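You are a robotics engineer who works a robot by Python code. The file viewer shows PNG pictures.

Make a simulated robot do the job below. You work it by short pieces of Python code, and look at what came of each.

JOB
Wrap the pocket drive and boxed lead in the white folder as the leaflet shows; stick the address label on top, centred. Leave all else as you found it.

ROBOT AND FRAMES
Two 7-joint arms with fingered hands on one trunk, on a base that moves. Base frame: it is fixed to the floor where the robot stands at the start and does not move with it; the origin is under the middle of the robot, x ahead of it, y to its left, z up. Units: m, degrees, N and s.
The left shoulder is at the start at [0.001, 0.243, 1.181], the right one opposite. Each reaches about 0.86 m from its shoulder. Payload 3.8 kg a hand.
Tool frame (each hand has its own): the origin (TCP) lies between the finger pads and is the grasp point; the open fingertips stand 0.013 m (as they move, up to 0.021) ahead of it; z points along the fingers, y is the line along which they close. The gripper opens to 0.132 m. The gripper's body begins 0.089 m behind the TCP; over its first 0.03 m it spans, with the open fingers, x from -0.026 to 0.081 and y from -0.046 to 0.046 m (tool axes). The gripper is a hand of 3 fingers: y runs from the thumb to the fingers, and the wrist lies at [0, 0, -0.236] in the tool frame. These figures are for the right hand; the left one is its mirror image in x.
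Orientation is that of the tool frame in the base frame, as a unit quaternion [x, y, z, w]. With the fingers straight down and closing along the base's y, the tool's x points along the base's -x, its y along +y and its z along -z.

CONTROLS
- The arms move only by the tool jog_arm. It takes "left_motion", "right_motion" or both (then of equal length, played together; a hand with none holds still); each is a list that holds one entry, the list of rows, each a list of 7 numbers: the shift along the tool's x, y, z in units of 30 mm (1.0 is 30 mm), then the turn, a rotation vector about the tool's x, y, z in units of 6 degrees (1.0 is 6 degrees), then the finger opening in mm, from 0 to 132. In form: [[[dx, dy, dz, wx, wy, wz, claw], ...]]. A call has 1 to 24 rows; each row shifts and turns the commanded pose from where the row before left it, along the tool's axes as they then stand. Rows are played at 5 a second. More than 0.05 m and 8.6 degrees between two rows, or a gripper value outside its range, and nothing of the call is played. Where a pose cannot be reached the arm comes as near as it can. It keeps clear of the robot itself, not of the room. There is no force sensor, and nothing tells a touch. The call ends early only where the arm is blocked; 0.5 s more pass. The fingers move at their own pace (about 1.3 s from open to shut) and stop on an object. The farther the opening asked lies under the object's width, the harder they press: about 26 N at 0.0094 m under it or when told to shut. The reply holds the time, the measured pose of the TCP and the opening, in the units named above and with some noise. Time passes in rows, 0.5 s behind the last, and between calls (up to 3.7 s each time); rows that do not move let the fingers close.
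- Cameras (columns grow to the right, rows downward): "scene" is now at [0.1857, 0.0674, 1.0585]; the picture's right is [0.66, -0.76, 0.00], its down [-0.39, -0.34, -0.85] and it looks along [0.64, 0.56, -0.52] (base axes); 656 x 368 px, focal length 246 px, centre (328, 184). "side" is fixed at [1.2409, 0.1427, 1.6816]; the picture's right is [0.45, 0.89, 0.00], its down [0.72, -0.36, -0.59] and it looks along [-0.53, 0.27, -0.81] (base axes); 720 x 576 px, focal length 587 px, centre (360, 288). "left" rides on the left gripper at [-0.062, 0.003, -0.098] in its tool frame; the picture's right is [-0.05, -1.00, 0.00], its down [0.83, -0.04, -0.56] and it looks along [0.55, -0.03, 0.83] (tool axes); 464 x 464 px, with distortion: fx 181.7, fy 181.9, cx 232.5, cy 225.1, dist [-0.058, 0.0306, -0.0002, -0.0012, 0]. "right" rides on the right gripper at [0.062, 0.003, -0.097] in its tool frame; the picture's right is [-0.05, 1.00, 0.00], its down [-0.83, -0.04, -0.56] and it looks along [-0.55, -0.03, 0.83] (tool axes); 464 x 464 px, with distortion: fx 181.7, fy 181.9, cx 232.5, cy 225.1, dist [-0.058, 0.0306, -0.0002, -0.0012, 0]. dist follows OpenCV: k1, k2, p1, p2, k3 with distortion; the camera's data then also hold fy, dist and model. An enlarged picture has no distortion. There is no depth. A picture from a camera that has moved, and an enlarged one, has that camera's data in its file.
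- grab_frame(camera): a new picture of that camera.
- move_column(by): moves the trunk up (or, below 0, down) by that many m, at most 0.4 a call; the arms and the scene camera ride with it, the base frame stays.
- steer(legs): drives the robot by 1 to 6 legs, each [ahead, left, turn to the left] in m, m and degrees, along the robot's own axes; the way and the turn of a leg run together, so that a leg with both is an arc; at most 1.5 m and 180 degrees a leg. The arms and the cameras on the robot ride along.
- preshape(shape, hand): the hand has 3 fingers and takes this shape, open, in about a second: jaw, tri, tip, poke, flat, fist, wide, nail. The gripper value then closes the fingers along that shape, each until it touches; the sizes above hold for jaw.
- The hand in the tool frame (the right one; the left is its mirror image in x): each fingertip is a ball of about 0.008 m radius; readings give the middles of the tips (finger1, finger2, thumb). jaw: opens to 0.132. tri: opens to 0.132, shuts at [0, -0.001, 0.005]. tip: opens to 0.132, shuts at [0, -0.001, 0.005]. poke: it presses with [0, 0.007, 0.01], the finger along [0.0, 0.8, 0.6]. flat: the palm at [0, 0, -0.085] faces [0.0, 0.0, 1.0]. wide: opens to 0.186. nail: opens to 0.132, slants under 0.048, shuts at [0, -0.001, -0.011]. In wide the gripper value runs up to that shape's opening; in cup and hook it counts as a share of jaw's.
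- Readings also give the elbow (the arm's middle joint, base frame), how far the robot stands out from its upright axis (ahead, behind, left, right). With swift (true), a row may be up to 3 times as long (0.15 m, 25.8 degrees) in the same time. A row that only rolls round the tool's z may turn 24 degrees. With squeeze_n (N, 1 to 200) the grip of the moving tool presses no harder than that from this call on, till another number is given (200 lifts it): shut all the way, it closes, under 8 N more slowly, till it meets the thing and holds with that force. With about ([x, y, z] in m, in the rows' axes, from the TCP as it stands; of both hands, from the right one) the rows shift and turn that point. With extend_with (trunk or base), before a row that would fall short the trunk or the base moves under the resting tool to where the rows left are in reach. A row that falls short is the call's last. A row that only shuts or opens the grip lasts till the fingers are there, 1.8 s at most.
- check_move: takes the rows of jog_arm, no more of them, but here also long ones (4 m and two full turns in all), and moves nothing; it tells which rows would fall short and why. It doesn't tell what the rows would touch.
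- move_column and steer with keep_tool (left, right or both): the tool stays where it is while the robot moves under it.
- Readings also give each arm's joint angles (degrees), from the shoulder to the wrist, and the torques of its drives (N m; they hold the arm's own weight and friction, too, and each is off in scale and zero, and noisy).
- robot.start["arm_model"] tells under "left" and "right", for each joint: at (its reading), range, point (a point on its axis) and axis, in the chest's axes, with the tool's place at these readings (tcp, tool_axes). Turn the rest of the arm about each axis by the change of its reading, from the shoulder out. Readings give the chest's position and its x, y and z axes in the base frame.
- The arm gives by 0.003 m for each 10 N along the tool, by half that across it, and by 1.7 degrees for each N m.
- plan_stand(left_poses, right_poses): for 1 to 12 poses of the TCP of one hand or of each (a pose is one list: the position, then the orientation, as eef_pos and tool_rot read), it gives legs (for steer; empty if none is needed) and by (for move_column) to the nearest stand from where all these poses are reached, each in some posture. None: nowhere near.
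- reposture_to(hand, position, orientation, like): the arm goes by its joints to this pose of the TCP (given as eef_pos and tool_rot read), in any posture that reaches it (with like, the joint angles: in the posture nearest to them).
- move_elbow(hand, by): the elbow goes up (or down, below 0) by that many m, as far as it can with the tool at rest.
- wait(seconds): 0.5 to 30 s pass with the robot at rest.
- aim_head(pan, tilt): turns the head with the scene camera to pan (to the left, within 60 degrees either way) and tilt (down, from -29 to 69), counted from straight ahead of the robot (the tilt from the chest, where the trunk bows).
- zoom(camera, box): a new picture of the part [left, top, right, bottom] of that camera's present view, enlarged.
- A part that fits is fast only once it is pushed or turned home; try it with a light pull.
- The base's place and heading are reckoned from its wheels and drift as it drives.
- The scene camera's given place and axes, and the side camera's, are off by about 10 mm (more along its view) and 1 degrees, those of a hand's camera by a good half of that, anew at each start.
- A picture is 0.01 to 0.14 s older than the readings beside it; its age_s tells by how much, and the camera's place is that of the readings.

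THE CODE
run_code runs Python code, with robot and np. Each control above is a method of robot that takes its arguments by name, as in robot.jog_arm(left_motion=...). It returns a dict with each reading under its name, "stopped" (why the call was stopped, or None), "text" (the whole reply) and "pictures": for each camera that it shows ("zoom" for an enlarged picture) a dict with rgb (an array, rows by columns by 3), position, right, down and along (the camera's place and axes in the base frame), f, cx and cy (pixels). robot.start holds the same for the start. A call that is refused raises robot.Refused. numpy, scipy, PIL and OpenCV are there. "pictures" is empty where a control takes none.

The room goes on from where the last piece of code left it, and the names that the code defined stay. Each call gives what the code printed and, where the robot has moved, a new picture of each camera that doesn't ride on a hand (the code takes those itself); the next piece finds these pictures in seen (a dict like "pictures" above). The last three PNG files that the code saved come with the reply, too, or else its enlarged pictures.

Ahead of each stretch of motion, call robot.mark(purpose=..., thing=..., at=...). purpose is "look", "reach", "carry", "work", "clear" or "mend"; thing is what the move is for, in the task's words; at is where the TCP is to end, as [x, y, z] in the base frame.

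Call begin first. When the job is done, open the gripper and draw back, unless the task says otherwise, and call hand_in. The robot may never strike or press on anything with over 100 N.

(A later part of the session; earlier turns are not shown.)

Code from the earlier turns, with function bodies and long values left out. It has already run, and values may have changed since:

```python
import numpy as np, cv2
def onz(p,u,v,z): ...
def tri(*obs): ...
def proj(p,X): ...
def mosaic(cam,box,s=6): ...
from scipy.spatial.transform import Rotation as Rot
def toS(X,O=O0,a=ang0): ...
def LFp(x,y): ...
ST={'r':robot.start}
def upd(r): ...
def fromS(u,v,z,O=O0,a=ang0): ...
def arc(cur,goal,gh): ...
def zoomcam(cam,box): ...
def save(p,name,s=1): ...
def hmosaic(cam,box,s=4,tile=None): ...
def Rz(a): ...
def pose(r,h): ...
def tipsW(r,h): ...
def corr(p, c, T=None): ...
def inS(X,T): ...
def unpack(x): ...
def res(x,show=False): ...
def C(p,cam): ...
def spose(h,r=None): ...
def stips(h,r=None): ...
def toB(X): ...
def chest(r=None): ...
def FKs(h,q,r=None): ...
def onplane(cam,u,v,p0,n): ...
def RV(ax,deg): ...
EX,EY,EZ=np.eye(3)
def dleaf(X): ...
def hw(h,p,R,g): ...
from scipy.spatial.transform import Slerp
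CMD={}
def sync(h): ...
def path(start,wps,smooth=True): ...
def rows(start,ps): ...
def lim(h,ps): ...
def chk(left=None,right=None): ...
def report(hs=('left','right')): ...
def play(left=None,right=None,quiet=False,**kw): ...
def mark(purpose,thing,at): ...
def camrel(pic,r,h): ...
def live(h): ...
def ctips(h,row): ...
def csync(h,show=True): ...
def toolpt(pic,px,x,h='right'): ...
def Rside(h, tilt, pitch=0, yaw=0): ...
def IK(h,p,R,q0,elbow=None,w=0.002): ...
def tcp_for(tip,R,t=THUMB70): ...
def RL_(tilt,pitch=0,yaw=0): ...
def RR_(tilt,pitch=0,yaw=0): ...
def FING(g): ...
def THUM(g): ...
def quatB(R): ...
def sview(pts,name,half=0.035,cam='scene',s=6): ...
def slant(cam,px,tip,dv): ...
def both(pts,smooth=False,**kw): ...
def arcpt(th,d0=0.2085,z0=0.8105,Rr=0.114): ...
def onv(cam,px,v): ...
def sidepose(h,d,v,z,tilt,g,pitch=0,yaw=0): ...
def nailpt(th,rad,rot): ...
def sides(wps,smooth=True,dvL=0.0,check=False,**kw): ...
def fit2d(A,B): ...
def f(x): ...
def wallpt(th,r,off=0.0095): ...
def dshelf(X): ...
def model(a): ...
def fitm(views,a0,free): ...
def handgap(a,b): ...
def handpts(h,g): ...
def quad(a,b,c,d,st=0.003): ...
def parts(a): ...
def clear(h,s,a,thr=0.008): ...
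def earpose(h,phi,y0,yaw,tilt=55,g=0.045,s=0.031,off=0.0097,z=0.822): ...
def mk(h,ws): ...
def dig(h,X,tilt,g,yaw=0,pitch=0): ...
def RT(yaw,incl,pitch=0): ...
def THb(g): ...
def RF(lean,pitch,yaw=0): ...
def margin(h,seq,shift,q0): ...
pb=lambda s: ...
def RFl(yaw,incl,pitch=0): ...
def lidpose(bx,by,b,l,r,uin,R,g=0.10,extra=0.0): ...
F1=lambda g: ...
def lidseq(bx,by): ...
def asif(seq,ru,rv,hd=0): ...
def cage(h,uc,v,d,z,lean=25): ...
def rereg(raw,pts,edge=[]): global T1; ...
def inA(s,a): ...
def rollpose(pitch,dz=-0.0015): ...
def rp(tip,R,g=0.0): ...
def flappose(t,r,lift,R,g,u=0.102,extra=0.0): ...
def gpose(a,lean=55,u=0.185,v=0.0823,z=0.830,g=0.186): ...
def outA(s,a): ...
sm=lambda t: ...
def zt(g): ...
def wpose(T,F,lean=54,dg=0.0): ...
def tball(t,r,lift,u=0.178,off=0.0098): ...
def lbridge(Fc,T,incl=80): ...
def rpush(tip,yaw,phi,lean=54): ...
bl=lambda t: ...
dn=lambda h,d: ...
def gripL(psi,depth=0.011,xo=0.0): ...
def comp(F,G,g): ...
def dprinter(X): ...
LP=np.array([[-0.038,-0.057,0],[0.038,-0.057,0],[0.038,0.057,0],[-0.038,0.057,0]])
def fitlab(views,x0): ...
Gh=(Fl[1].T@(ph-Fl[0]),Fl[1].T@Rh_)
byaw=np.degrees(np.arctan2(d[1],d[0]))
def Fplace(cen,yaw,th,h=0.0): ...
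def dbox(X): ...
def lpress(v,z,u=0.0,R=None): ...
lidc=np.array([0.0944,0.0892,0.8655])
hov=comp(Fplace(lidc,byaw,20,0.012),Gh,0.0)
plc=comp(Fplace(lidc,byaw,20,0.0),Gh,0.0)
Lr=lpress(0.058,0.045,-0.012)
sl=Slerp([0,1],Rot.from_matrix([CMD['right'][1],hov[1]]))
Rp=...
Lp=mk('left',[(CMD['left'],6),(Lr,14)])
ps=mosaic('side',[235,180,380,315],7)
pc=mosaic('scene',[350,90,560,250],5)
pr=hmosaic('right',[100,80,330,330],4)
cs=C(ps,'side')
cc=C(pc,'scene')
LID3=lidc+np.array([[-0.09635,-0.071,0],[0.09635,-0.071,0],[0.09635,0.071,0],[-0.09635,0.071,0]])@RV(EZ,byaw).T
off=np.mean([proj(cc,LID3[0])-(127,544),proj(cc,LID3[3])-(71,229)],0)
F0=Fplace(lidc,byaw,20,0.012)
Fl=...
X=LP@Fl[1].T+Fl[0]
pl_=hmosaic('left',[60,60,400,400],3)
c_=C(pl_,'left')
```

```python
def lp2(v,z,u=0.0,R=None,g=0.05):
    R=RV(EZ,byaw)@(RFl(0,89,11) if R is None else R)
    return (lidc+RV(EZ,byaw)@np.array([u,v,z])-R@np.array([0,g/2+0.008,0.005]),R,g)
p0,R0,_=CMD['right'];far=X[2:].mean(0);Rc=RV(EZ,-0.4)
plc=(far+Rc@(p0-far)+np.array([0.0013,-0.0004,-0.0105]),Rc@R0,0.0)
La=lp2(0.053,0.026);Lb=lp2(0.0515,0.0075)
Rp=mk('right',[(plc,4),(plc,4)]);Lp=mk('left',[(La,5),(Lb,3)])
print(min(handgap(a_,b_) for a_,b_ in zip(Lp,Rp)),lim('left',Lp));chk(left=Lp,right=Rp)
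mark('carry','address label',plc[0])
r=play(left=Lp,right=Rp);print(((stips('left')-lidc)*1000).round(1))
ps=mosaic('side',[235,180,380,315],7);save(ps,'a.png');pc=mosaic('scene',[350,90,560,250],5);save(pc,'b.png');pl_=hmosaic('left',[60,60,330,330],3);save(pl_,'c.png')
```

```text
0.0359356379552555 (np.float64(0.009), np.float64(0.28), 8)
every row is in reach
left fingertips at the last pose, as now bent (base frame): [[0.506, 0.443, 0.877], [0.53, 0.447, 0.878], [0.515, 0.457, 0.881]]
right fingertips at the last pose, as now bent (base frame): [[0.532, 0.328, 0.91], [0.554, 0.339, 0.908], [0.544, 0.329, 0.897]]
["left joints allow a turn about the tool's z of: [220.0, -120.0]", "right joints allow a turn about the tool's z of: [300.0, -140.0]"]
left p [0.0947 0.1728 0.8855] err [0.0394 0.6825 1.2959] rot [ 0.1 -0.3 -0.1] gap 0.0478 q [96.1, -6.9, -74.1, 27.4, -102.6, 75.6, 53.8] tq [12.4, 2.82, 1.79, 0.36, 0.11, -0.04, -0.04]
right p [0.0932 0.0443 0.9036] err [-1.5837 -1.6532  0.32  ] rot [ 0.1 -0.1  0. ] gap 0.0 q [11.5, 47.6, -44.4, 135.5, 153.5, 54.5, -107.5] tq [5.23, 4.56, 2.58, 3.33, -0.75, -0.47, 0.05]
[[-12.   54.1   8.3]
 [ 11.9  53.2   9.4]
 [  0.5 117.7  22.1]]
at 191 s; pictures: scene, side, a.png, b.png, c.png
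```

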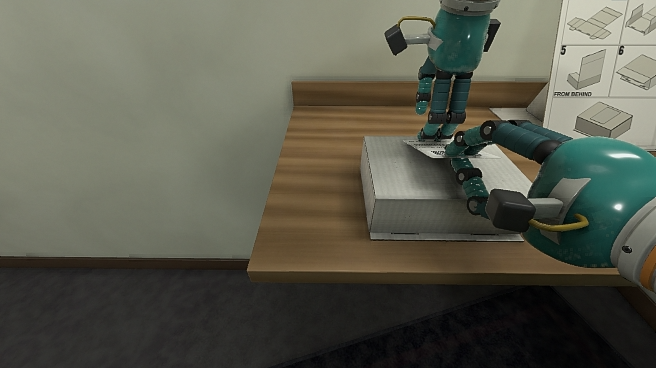

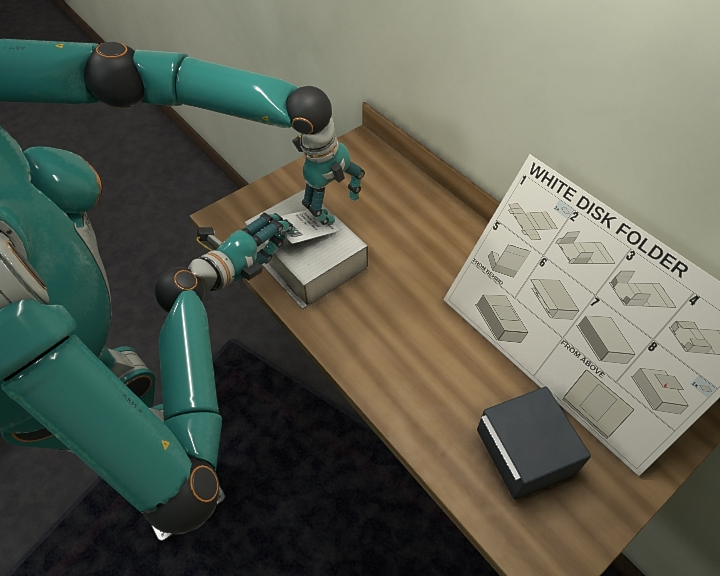

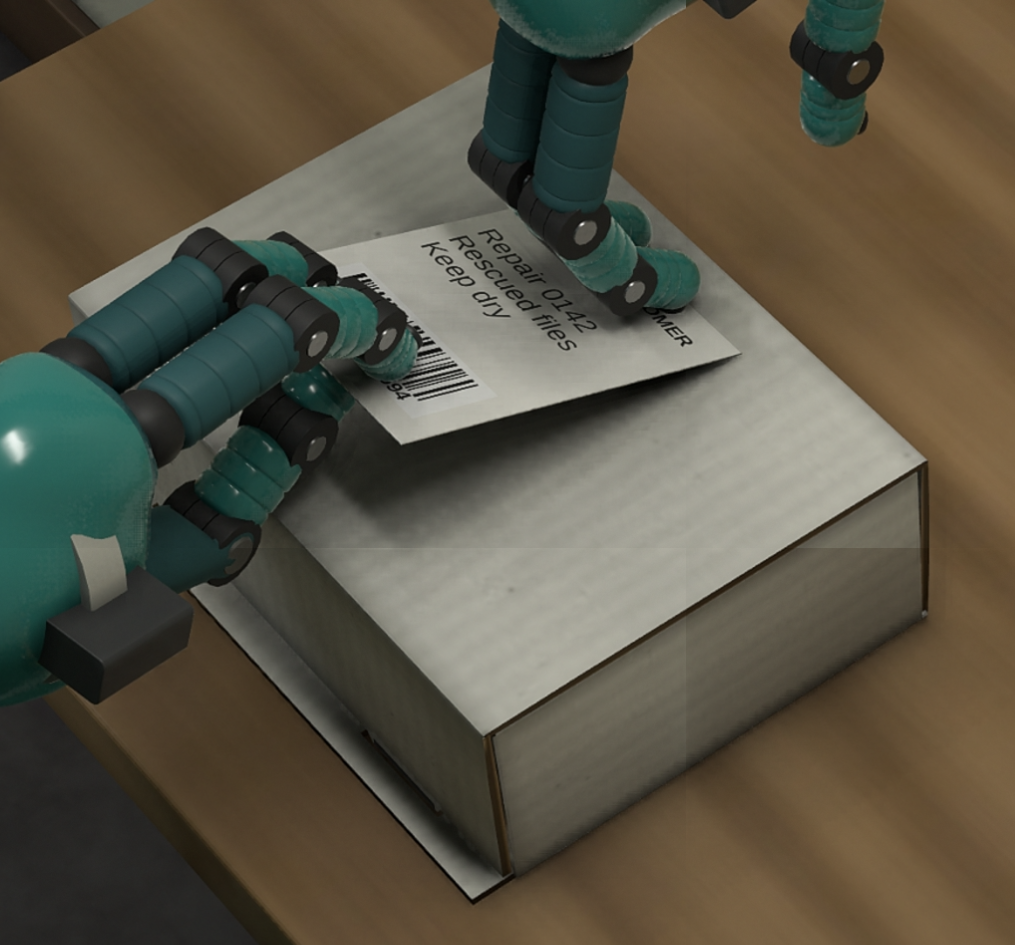

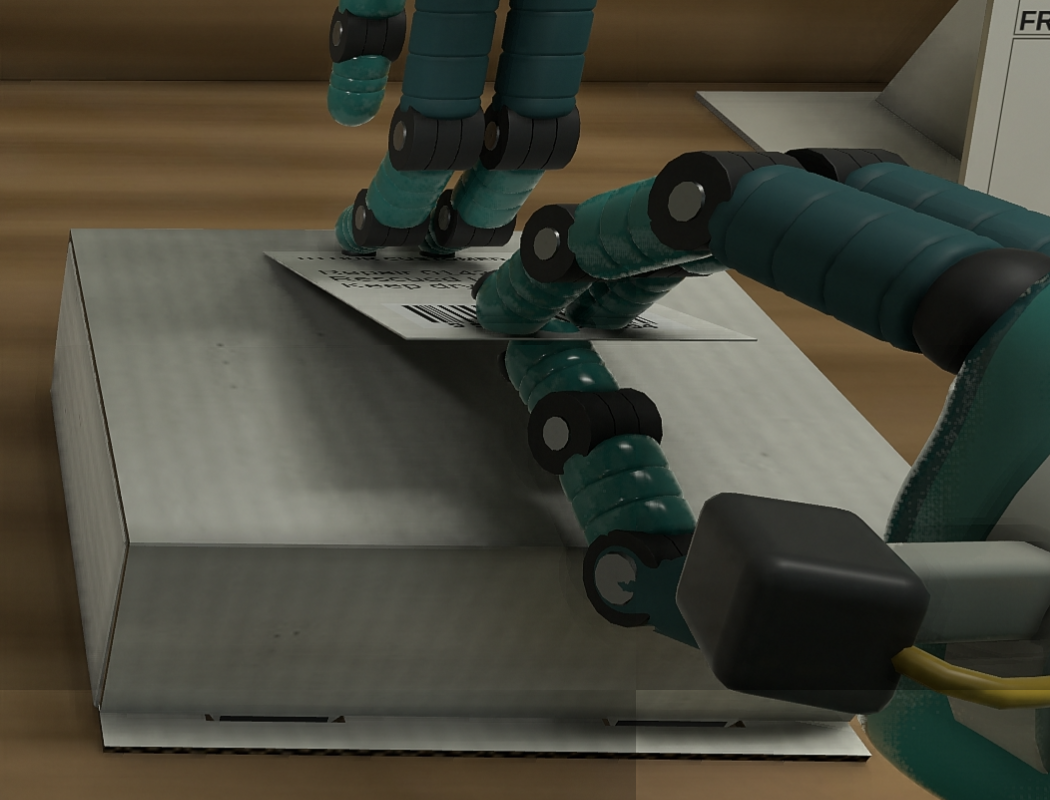

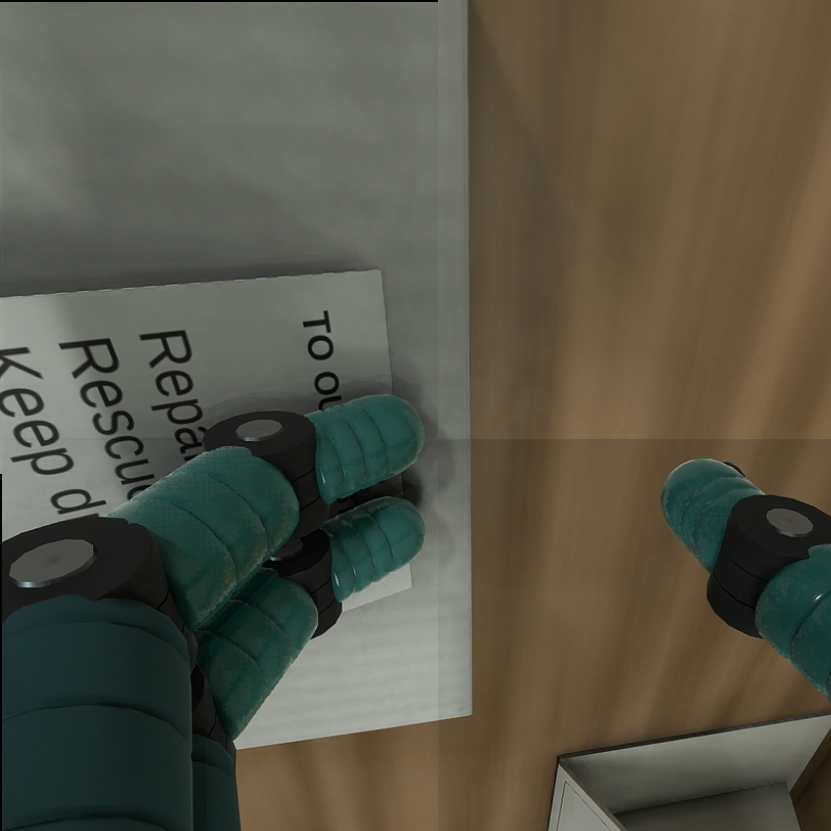

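```python
cs=C(ps,'side');cc=C(pc,'scene');c_=C(pl_,'left')
rel=lambda X:(((np.asarray(X)-lidc)@RV(EZ,byaw))*1000).round(1)
off=np.mean([proj(cc,LID3[0])-(129,544),proj(cc,LID3[3])-(71,230)],0);print(off)
print('side BR',rel(onz(cs,740,354,0.8662)),'scene BL',rel(onz(cc,*(np.array((263,252))+off),0.8662)))
print('left BL',rel(onz(c_,380,269,0.8662)),'BR',rel(onz(c_,412,586,0.8662)),'lid BR',rel(onz(c_,472,715,0.8655)),'lid edge',rel(onz(c_,468,269,0.8655)))
Fl=fitlab([(cs,{1:(401,444),2:(740,354)},1),(cc,{0:np.array((406,339))+off,1:np.array((757,339))+off,3:np.array((263,252))+off},1)],np.r_[F0[0],Rot.from_matrix(F0[1]).as_rotvec()])
X=LP@Fl[1].T+Fl[0];print(rel(X),np.degrees(Rot.from_matrix(Fl[1]).as_euler('ZXY')))
```

```text
[ 0.9509 -1.7669]
side BR [36.3 55.9  0.7] scene BL [-39.   57.4   0.7]
left BL [-38.5  56.    0.7] BR [36.2 56.5  0.7] lid BR [94.8 71.5  0. ] lid edge [-38.6  71.3   0. ]
res [-0.6 -1.5  1.7 -0.9 -0.1 -1.   1.3  2.2 -0.9  1.2]
[[-39.1 -50.   42.7]
 [ 36.9 -49.8  42.5]
 [ 36.4  56.3   0.8]
 [-39.6  56.1   1. ]] [ -0.0188 -21.4209   0.1525]
at 191 s; pictures: none, as the robot has not moved
```

```python
p0,R0,_=CMD['right']
w1=(p0+np.array([0,-0.001,0.002]),R0,0.014);w2=(p0+np.array([0.004,-0.034,0.002]),R0,0.018);w3=(p0+np.array([0.05,-0.062,0.012]),R0,0.03);w4=(p0+np.array([0.15,-0.075,0.03]),RV(EZ,-6)@R0,0.045)
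Rp=[w1,w1]+path(w1,[(*w2,4),(*w3,3),(*w4,4)])
pL,RL0,gL=CMD['left'];Lp=[(pL+np.array([0,0,-0.001]),RL0,gL)]*len(Rp)
print([round((dbox(hw('right',*s)[0])-hw('right',*s)[1]).min(),4) for s in Rp],lim('right',Rp));chk(right=Rp)
mark('clear','address label',w4[0])
r=play(left=Lp,right=Rp);print(rel(stips('left')))
ps=mosaic('side',[235,180,380,315],7);save(ps,'a.png');pc=mosaic('scene',[350,90,560,250],5);save(pc,'b.png');pl_=hmosaic('left',[20,60,330,330],3);save(pl_,'c.png')
```

```text
[np.float64(0.006), np.float64(0.006), np.float64(0.0079), np.float64(0.0098), np.float64(0.0122), np.float64(0.0146), np.float64(0.0192), np.float64(0.0282), np.float64(0.0359), np.float64(0.0415), np.float64(0.0467), np.float64(0.0551), np.float64(0.0726)] (np.float64(0.0297), np.float64(1.5), 13)
right hand would fall short: row 9, 10, 11 (row 9: joint 4, 5 at its end (1 is at the shoulder); short by 0.009 m and 0.0 degrees; another posture of the arm reaches the last pose; with extend_with the robot looks for a place from which the rows are in reach)
right fingertips at the last pose, as now bent (base frame): [[0.696, 0.291, 0.94], [0.718, 0.3, 0.938], [0.707, 0.291, 0.926]]
['right hand out of reach, approached as far as the arm can: row 9 (row 9: joint 4, 5 at its end (1 is at the shoulder); short by 0.006 m and 0.0 degrees)', "left joints allow a turn about the tool's z of: [220.0, -120.0]", "right joints allow a turn about the tool's z of: [300.0, -60.0]"]
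left p [0.0945 0.1723 0.8866] err [-0.1952  0.1213  3.3959] rot [-0.  -0.1 -0.1] gap 0.0495 q [96.1, -7.3, -73.9, 26.5, -102.4, 75.7, 53.1] tq [10.45, 1.8, 1.98, 0.11, 0.53, 0.22, -0.02]
right p [ 0.1397 -0.0145  0.9128] err [-105.0995   14.5551  -20.48  ] rot [0.1 0.1 6. ] gap 0.0293 q [-14.8, 39.3, -23.2, 143.8, 163.6, 40.3, -130.7] tq [0.07, 4.2, 1.18, 4.28, -0.48, -0.96, 0.15]
[[-11.7  51.5   9.7]
 [ 12.   51.4   9.7]
 [ -0.3 117.1  23.1]]
at 194 s; pictures: scene, side, a.png, b.png, c.png
```

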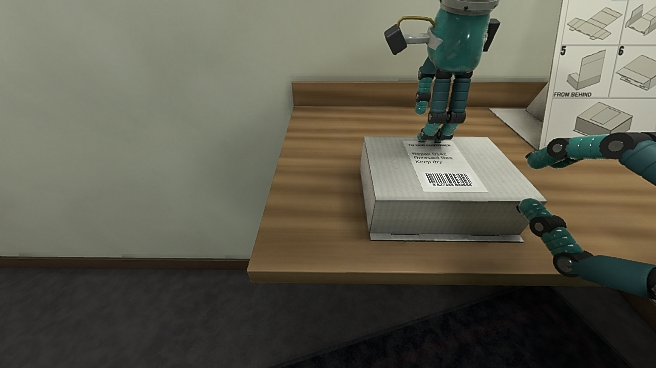

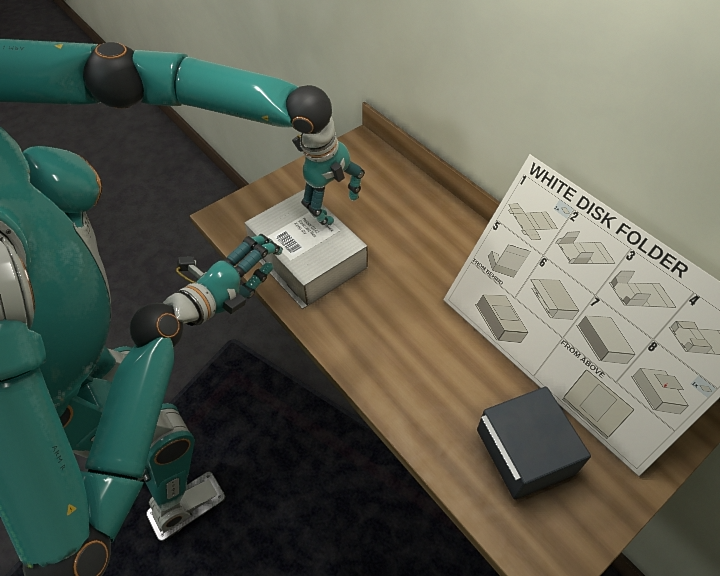

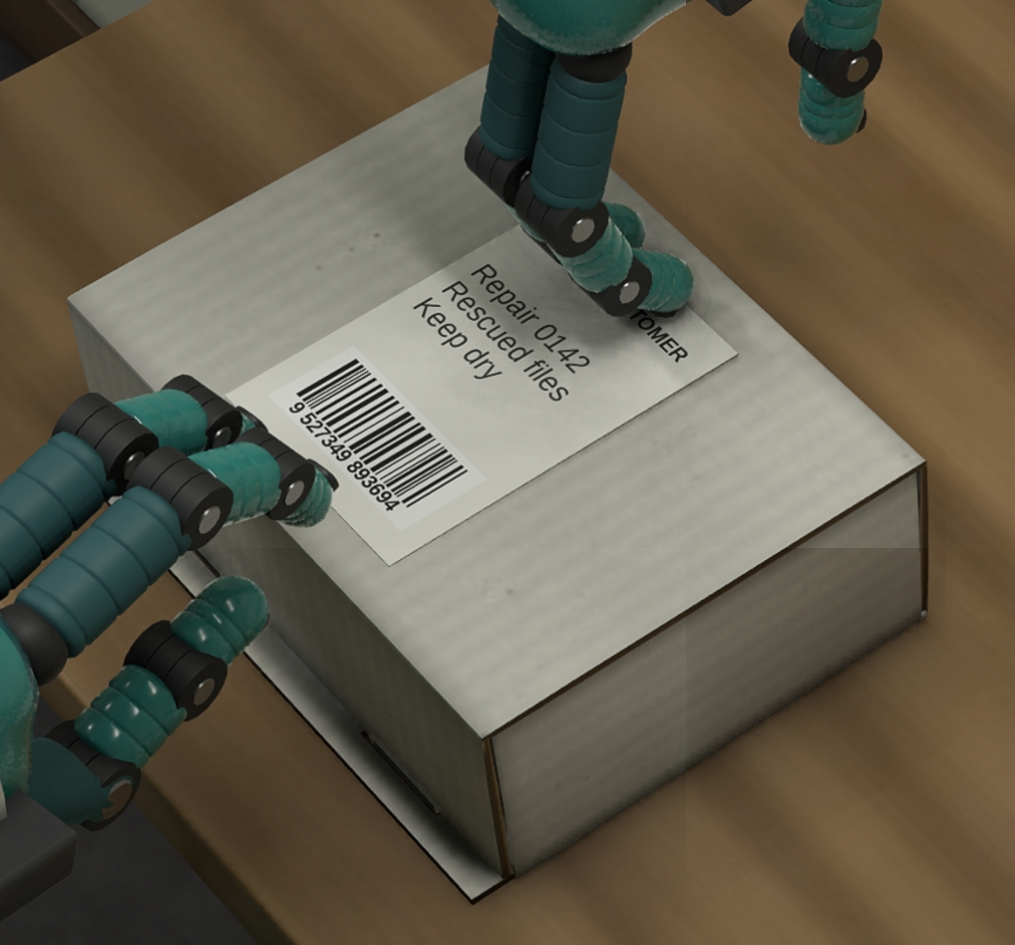

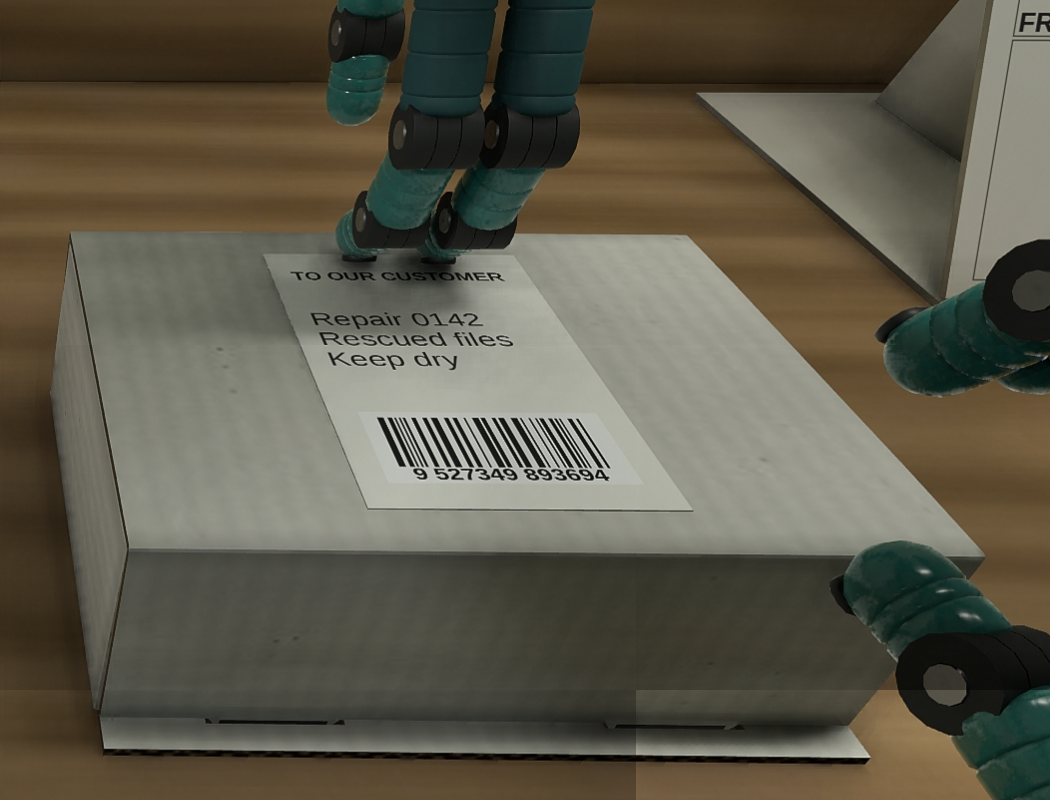

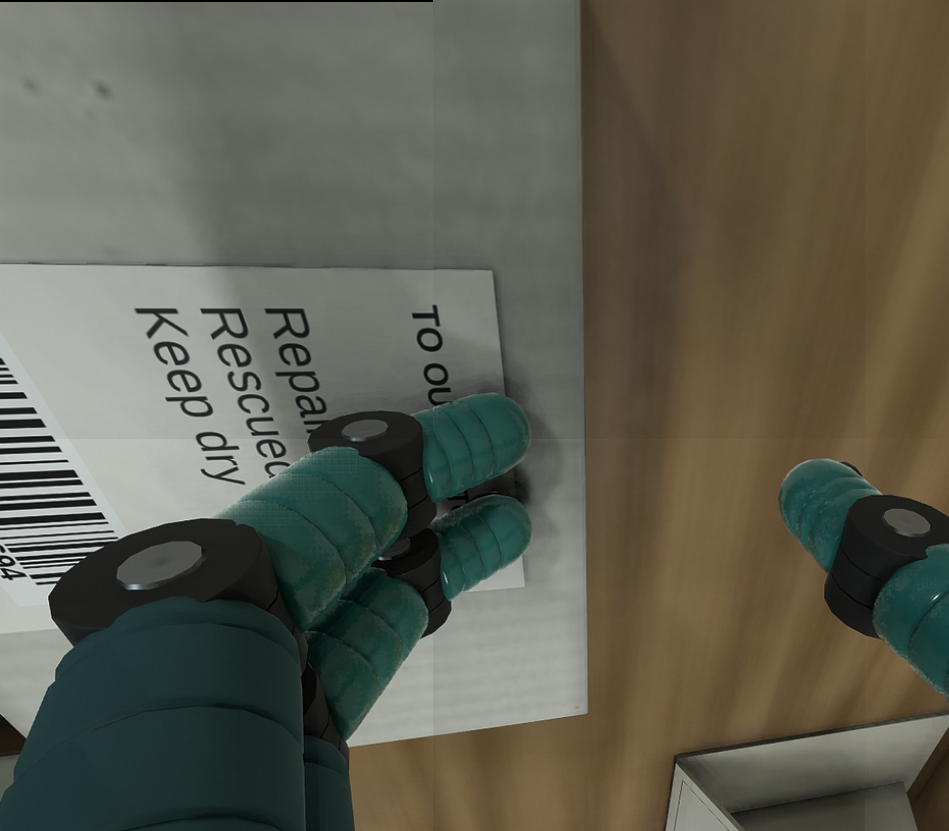

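```python
CMD['right']=(spose('right')[0],spose('right')[1],0.03);csync('right')
def centring(lid_px,lab_px):
    H=cv2.getPerspectiveTransform(np.float32(lid_px),np.float32([[-96.2,-71],[96.2,-71],[96.2,71],[-96.2,71]]))
    Q=cv2.perspectiveTransform(np.float32(lab_px)[None],H)[0];return Q.round(1),Q.mean(0).round(1)
print(centring([(129,549),(985,556),(686,237),(71,233)],[(368,508),(693,510),(514,255),(263,254)]))
p0,R0,_=CMD['right']
RE=(np.array([0.30,-0.005,0.94]),RV(EZ,4)@RV(EX,8)@R0,0.06)
Rp=mk('right',[((p0+np.array([0.06,0.004,0.008]),RV(EX,3)@R0,0.04),3),(RE,6)]);print(lim('right',Rp));chk(right=Rp)
zc=0.0068
S1=[lp2(0.049,zc,-0.010),lp2(0.042,zc,-0.017),lp2(0.030,zc,-0.019)]
S2=[(lp2(-0.036,zc,-0.019),5),(lp2(-0.046,zc,-0.010),2),(lp2(-0.046,zc,0.010),2),(lp2(-0.036,zc,0.019),2),(lp2(0.049,zc,0.019),7)]
Lp=mk('left',[(s,1) for s in S1]+S2);chk(left=Lp);print(min(handgap(s,RE) for s in Lp))
```

```text
right csync dp [0.1452 0.9613 1.1811] dR [0.01 0.06 0.06]
(array([[-38.3, -56.6],
       [ 37.7, -56.4],
       [ 38.3,  59.3],
       [-38.5,  59. ]], dtype=float32), array([-0.2,  1.3], dtype=float32))
(np.float64(0.0211), np.float64(1.07), 9)
every row is in reach
right fingertips at the last pose, as now bent (base frame): [[0.743, 0.328, 0.963], [0.764, 0.34, 0.961], [0.755, 0.324, 0.916]]
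every row is in reach
left fingertips at the last pose, as now bent (base frame): [[0.531, 0.419, 0.871], [0.555, 0.423, 0.872], [0.528, 0.485, 0.885]]
0.12522550345565273
at 194 s; pictures: scene, side
```

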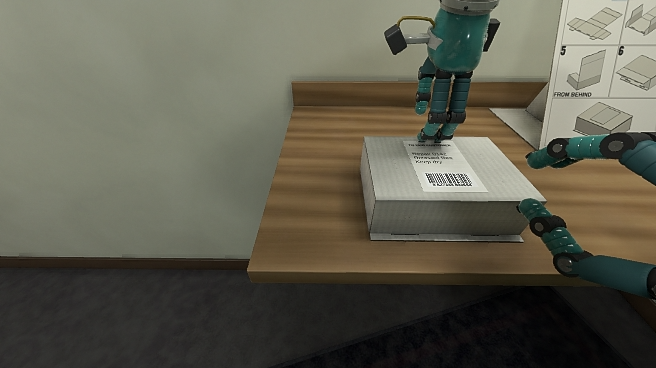

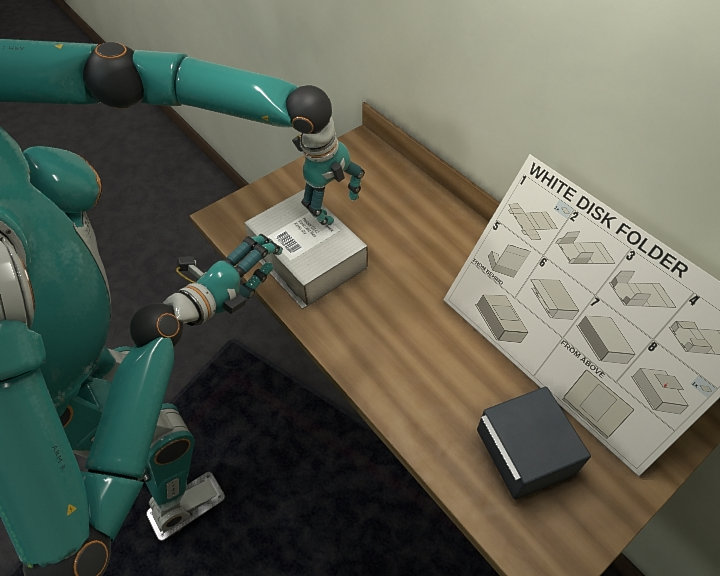

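```python
Lp=mk('left',[(lp2(0.0515,0.0045),2),(lp2(0.0515,0.0045),2),(lp2(0.0505,0.006,-0.001),2),(lp2(0.044,zc,-0.009),3)])
mark('work','address label: smooth it down',lp2(0.049,zc,0.019)[0])
r=play(left=Lp,right=Rp);print(rel(stips('left')))
ps=mosaic('side',[235,180,380,315],7);save(ps,'a.png');pc=mosaic('scene',[350,90,560,250],5);save(pc,'b.png')
```

```text
["left joints allow a turn about the tool's z of: [230.0, -110.0]", "right joints allow a turn about the tool's z of: [280.0, -140.0]"]
left p [0.0863 0.1641 0.8873] err [ 0.6592 -0.565   3.7959] rot [ 0.1 -0.2  0. ] gap 0.05 q [94.1, -2.4, -74.5, 36.9, -103.8, 76.7, 58.5] tq [11.65, 2.48, 1.48, -0.42, 0.15, 0.51, -0.05]
right p [ 0.2997 -0.0059  0.9404] err [-0.3137 -0.8982  0.4   ] rot [-0.2 -0.2 -0.2] gap 0.0594 q [-31.0, 56.7, 5.1, 128.8, 140.4, 2.1, -85.5] tq [-0.22, 6.75, 3.13, 2.75, -0.07, 0.18, -0.03]
[[-20.9  42.3  10.3]
 [  3.9  43.3  10.4]
 [ -8.5 108.9  23.9]]
at 196 s; pictures: scene, side, a.png, b.png
```

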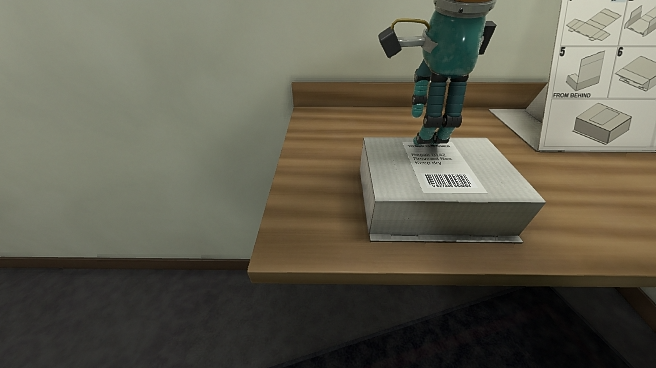

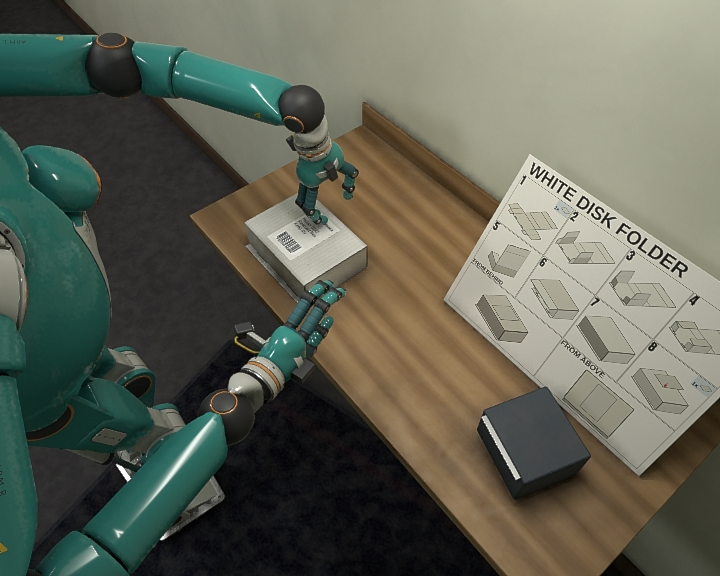

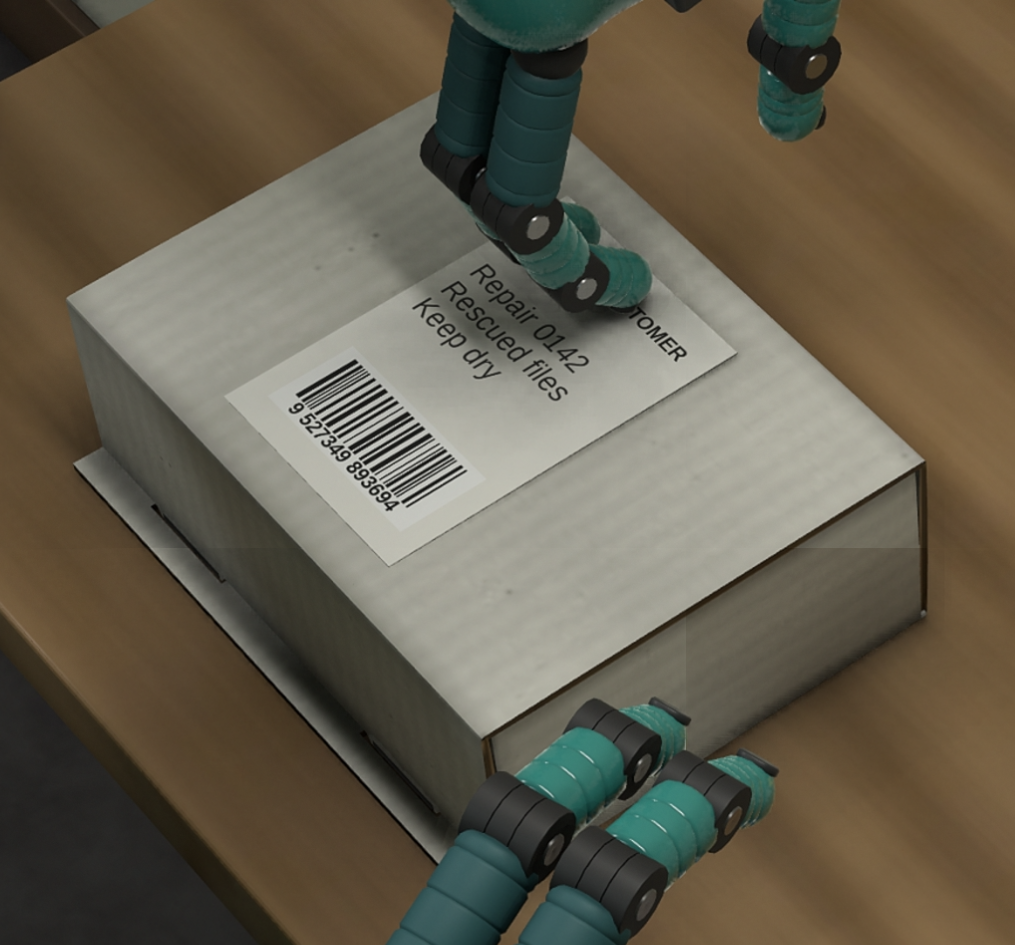

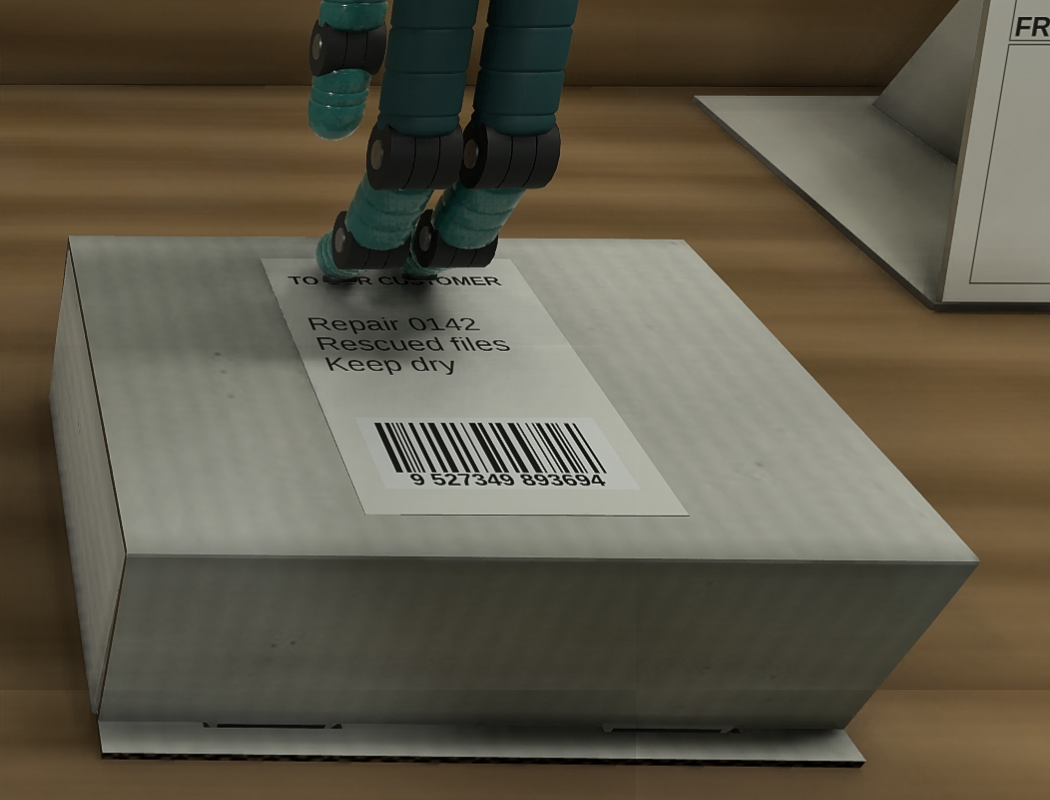

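```python
zc=0.0068
S2=[(lp2(0.030,zc,-0.019),2),(lp2(-0.038,zc,-0.019),7),(lp2(-0.047,zc,-0.010),2),(lp2(-0.047,zc,0.010),3),(lp2(-0.038,zc,0.019),2),(lp2(0.048,zc,0.019),8)]
Lp=mk('left',S2);print(lim('left',Lp))
r=play(left=Lp);print(rel(stips('left')))
ps=mosaic('side',[235,180,380,315],7);save(ps,'a.png');pc=mosaic('scene',[350,90,560,250],5);save(pc,'b.png')
```

```text
(np.float64(0.0151), np.float64(0.0), 24)
['left hand out of reach, approached as far as the arm can: row 24 (row 24: the arm is stretched; short by 0.005 m and 0.0 degrees)', "left joints allow a turn about the tool's z of: [220.0, -130.0]"]
left p [0.1135 0.1614 0.8874] err [-0.1539 -7.1307  3.8959] rot [-0.5 -0.2 -0.1] gap 0.0489 q [99.4, -17.9, -70.1, 7.3, -102.3, 74.3, 44.9] tq [10.85, 4.45, -0.59, -0.72, -0.77, -0.32, -0.07]
[[  7.7  42.   11.2]
 [ 30.6  40.1  10.8]
 [ 18.8 106.4  23.6]]
at 201 s; pictures: scene, side, a.png, b.png
```

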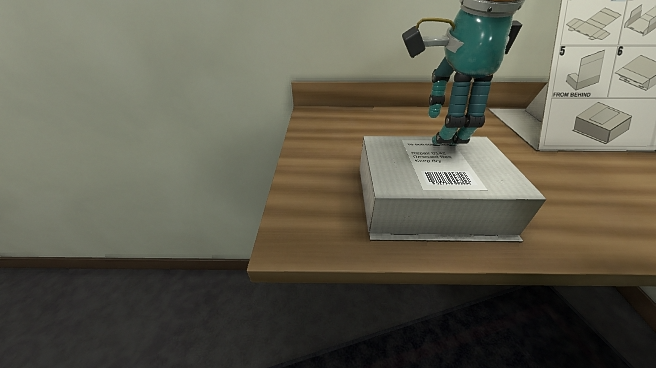

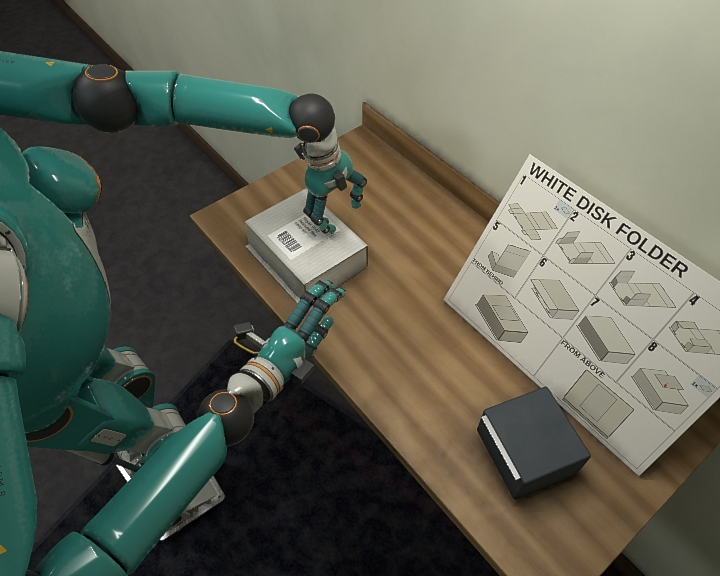

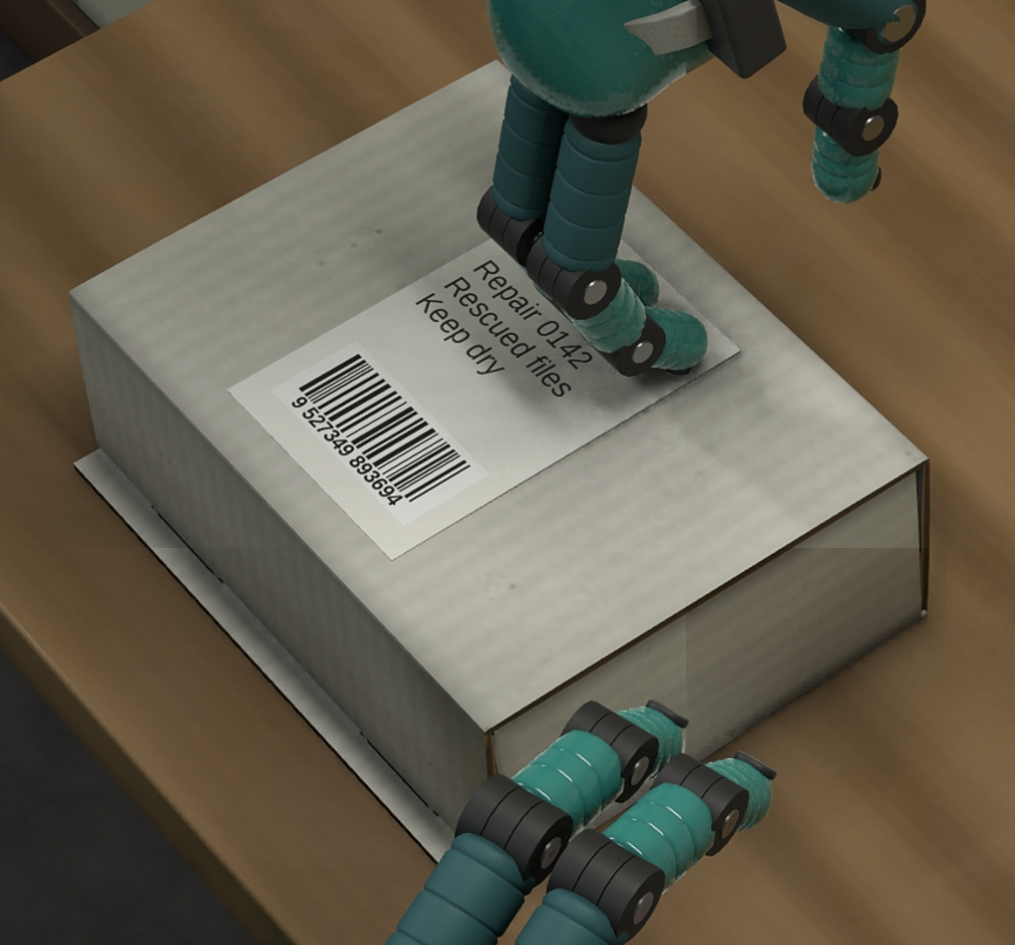

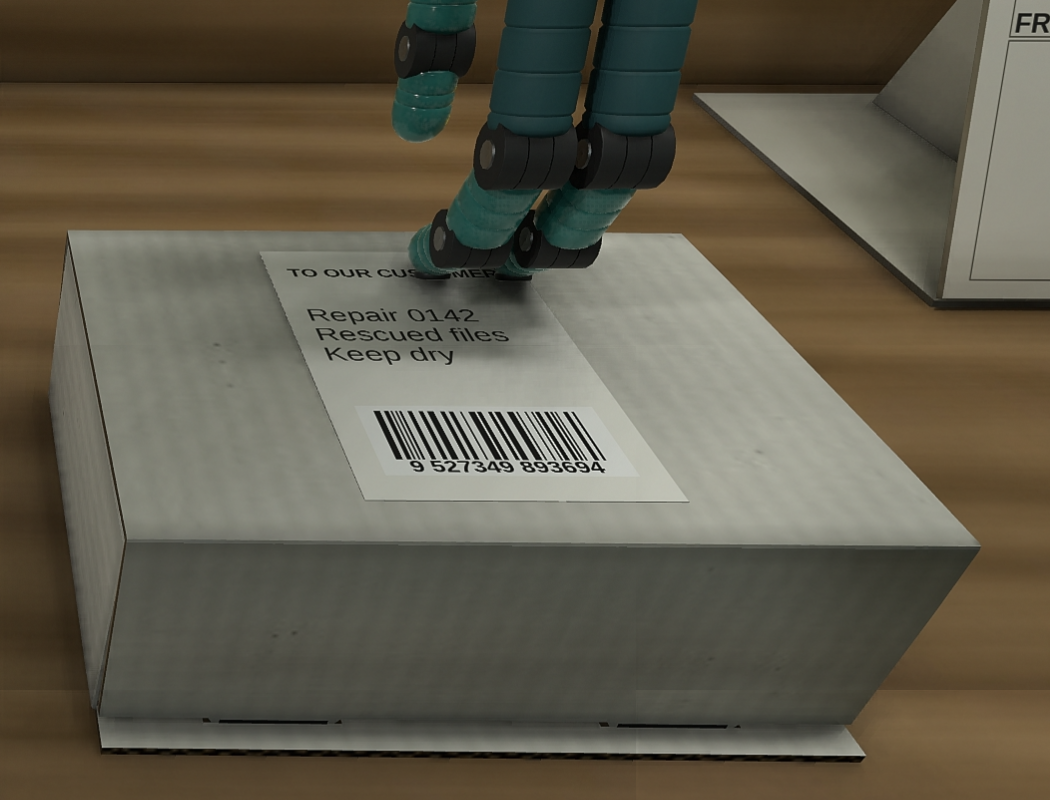

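```python
CMD['left']=(CMD['left'][0],CMD['left'][1],0.05);csync('left')
save(mosaic('scene',[364,222,420,246],20),'a.png');save(mosaic('scene',[462,222,530,248],16),'b.png');save(hmosaic('right',[120,40,330,280],4),'c.png')
```

```text
left csync dp [-1.0466 -5.0619 -0.7848] dR [ 0.08 -0.09  0.02]
at 201 s; pictures: scene, side, a.png, b.png, c.png
```

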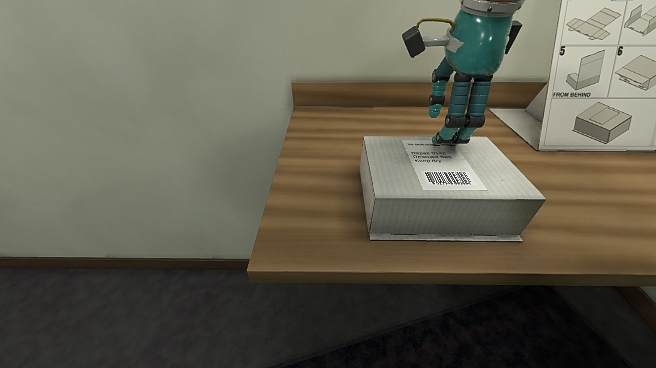

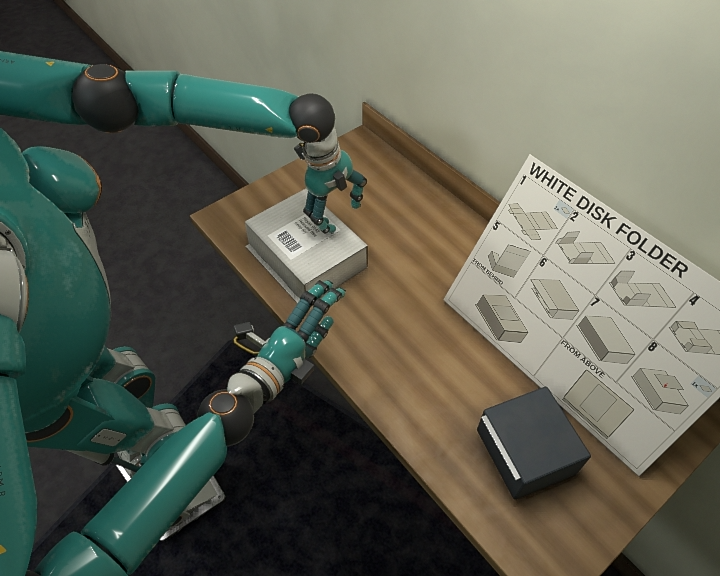

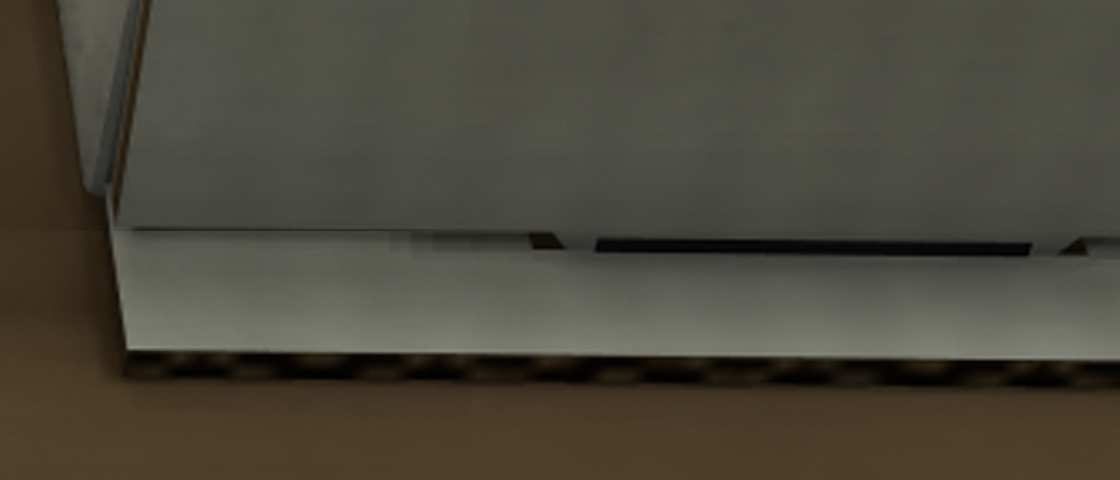

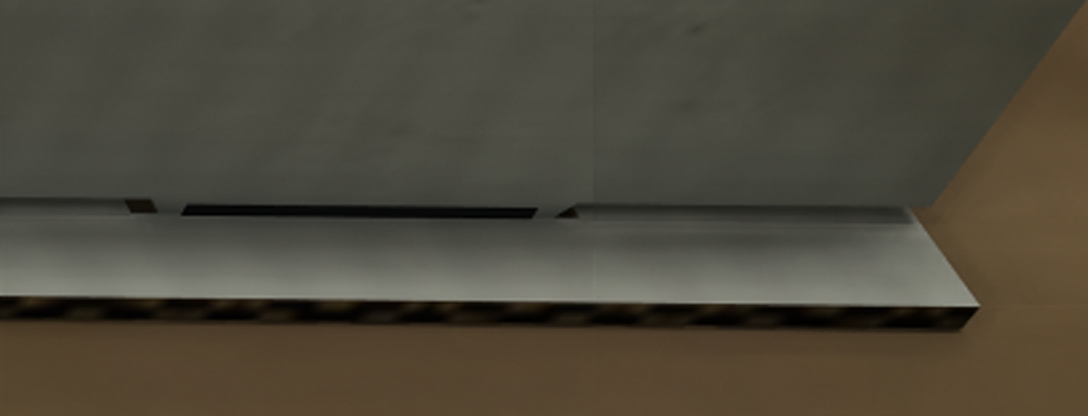

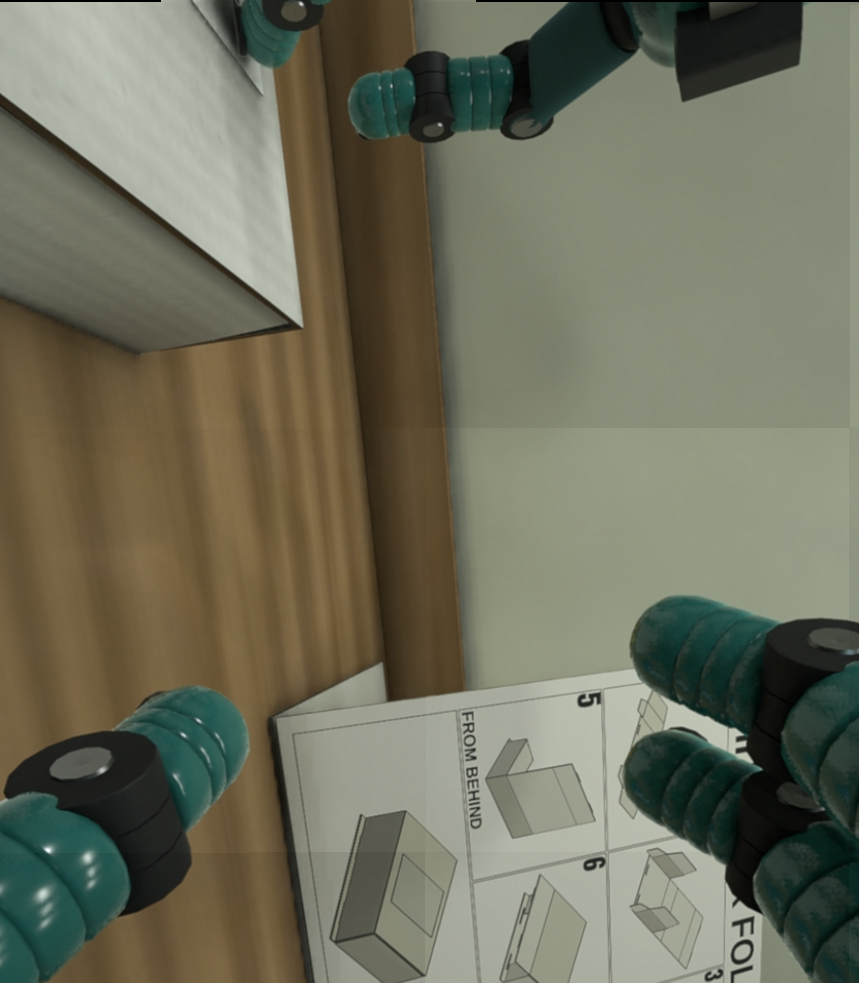

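```python
Lp=mk('left',[(lp2(0.0,0.0068,0.006),4),(lp2(-0.050,0.0062,0.0),5),(lp2(-0.050,0.0025,0.0),3)])
mark('mend','white folder: tabs home again',Lp[-1][0])
r=play(left=Lp);print(rel(stips('left')))
save(mosaic('scene',[364,222,420,246],20),'a.png');save(mosaic('scene',[462,222,530,248],16),'b.png');ps=mosaic('side',[235,180,380,315],7);save(ps,'c.png')
```

```text
["left joints allow a turn about the tool's z of: [250.0, -110.0]"]
left p [0.0944 0.0701 0.8852] err [ 0.1936 -0.5715  5.9959] rot [-0.3 -0.1 -0.2] gap 0.0489 q [91.8, 6.2, -77.4, 69.7, -107.2, 81.3, 82.4] tq [9.57, 1.94, 2.22, 0.09, 0.42, -0.05, -0.04]
[[-11.1 -49.4   8.9]
 [ 11.8 -51.3   8.4]
 [  0.2  14.9  21.6]]
at 204 s; pictures: scene, side, a.png, b.png, c.png
```

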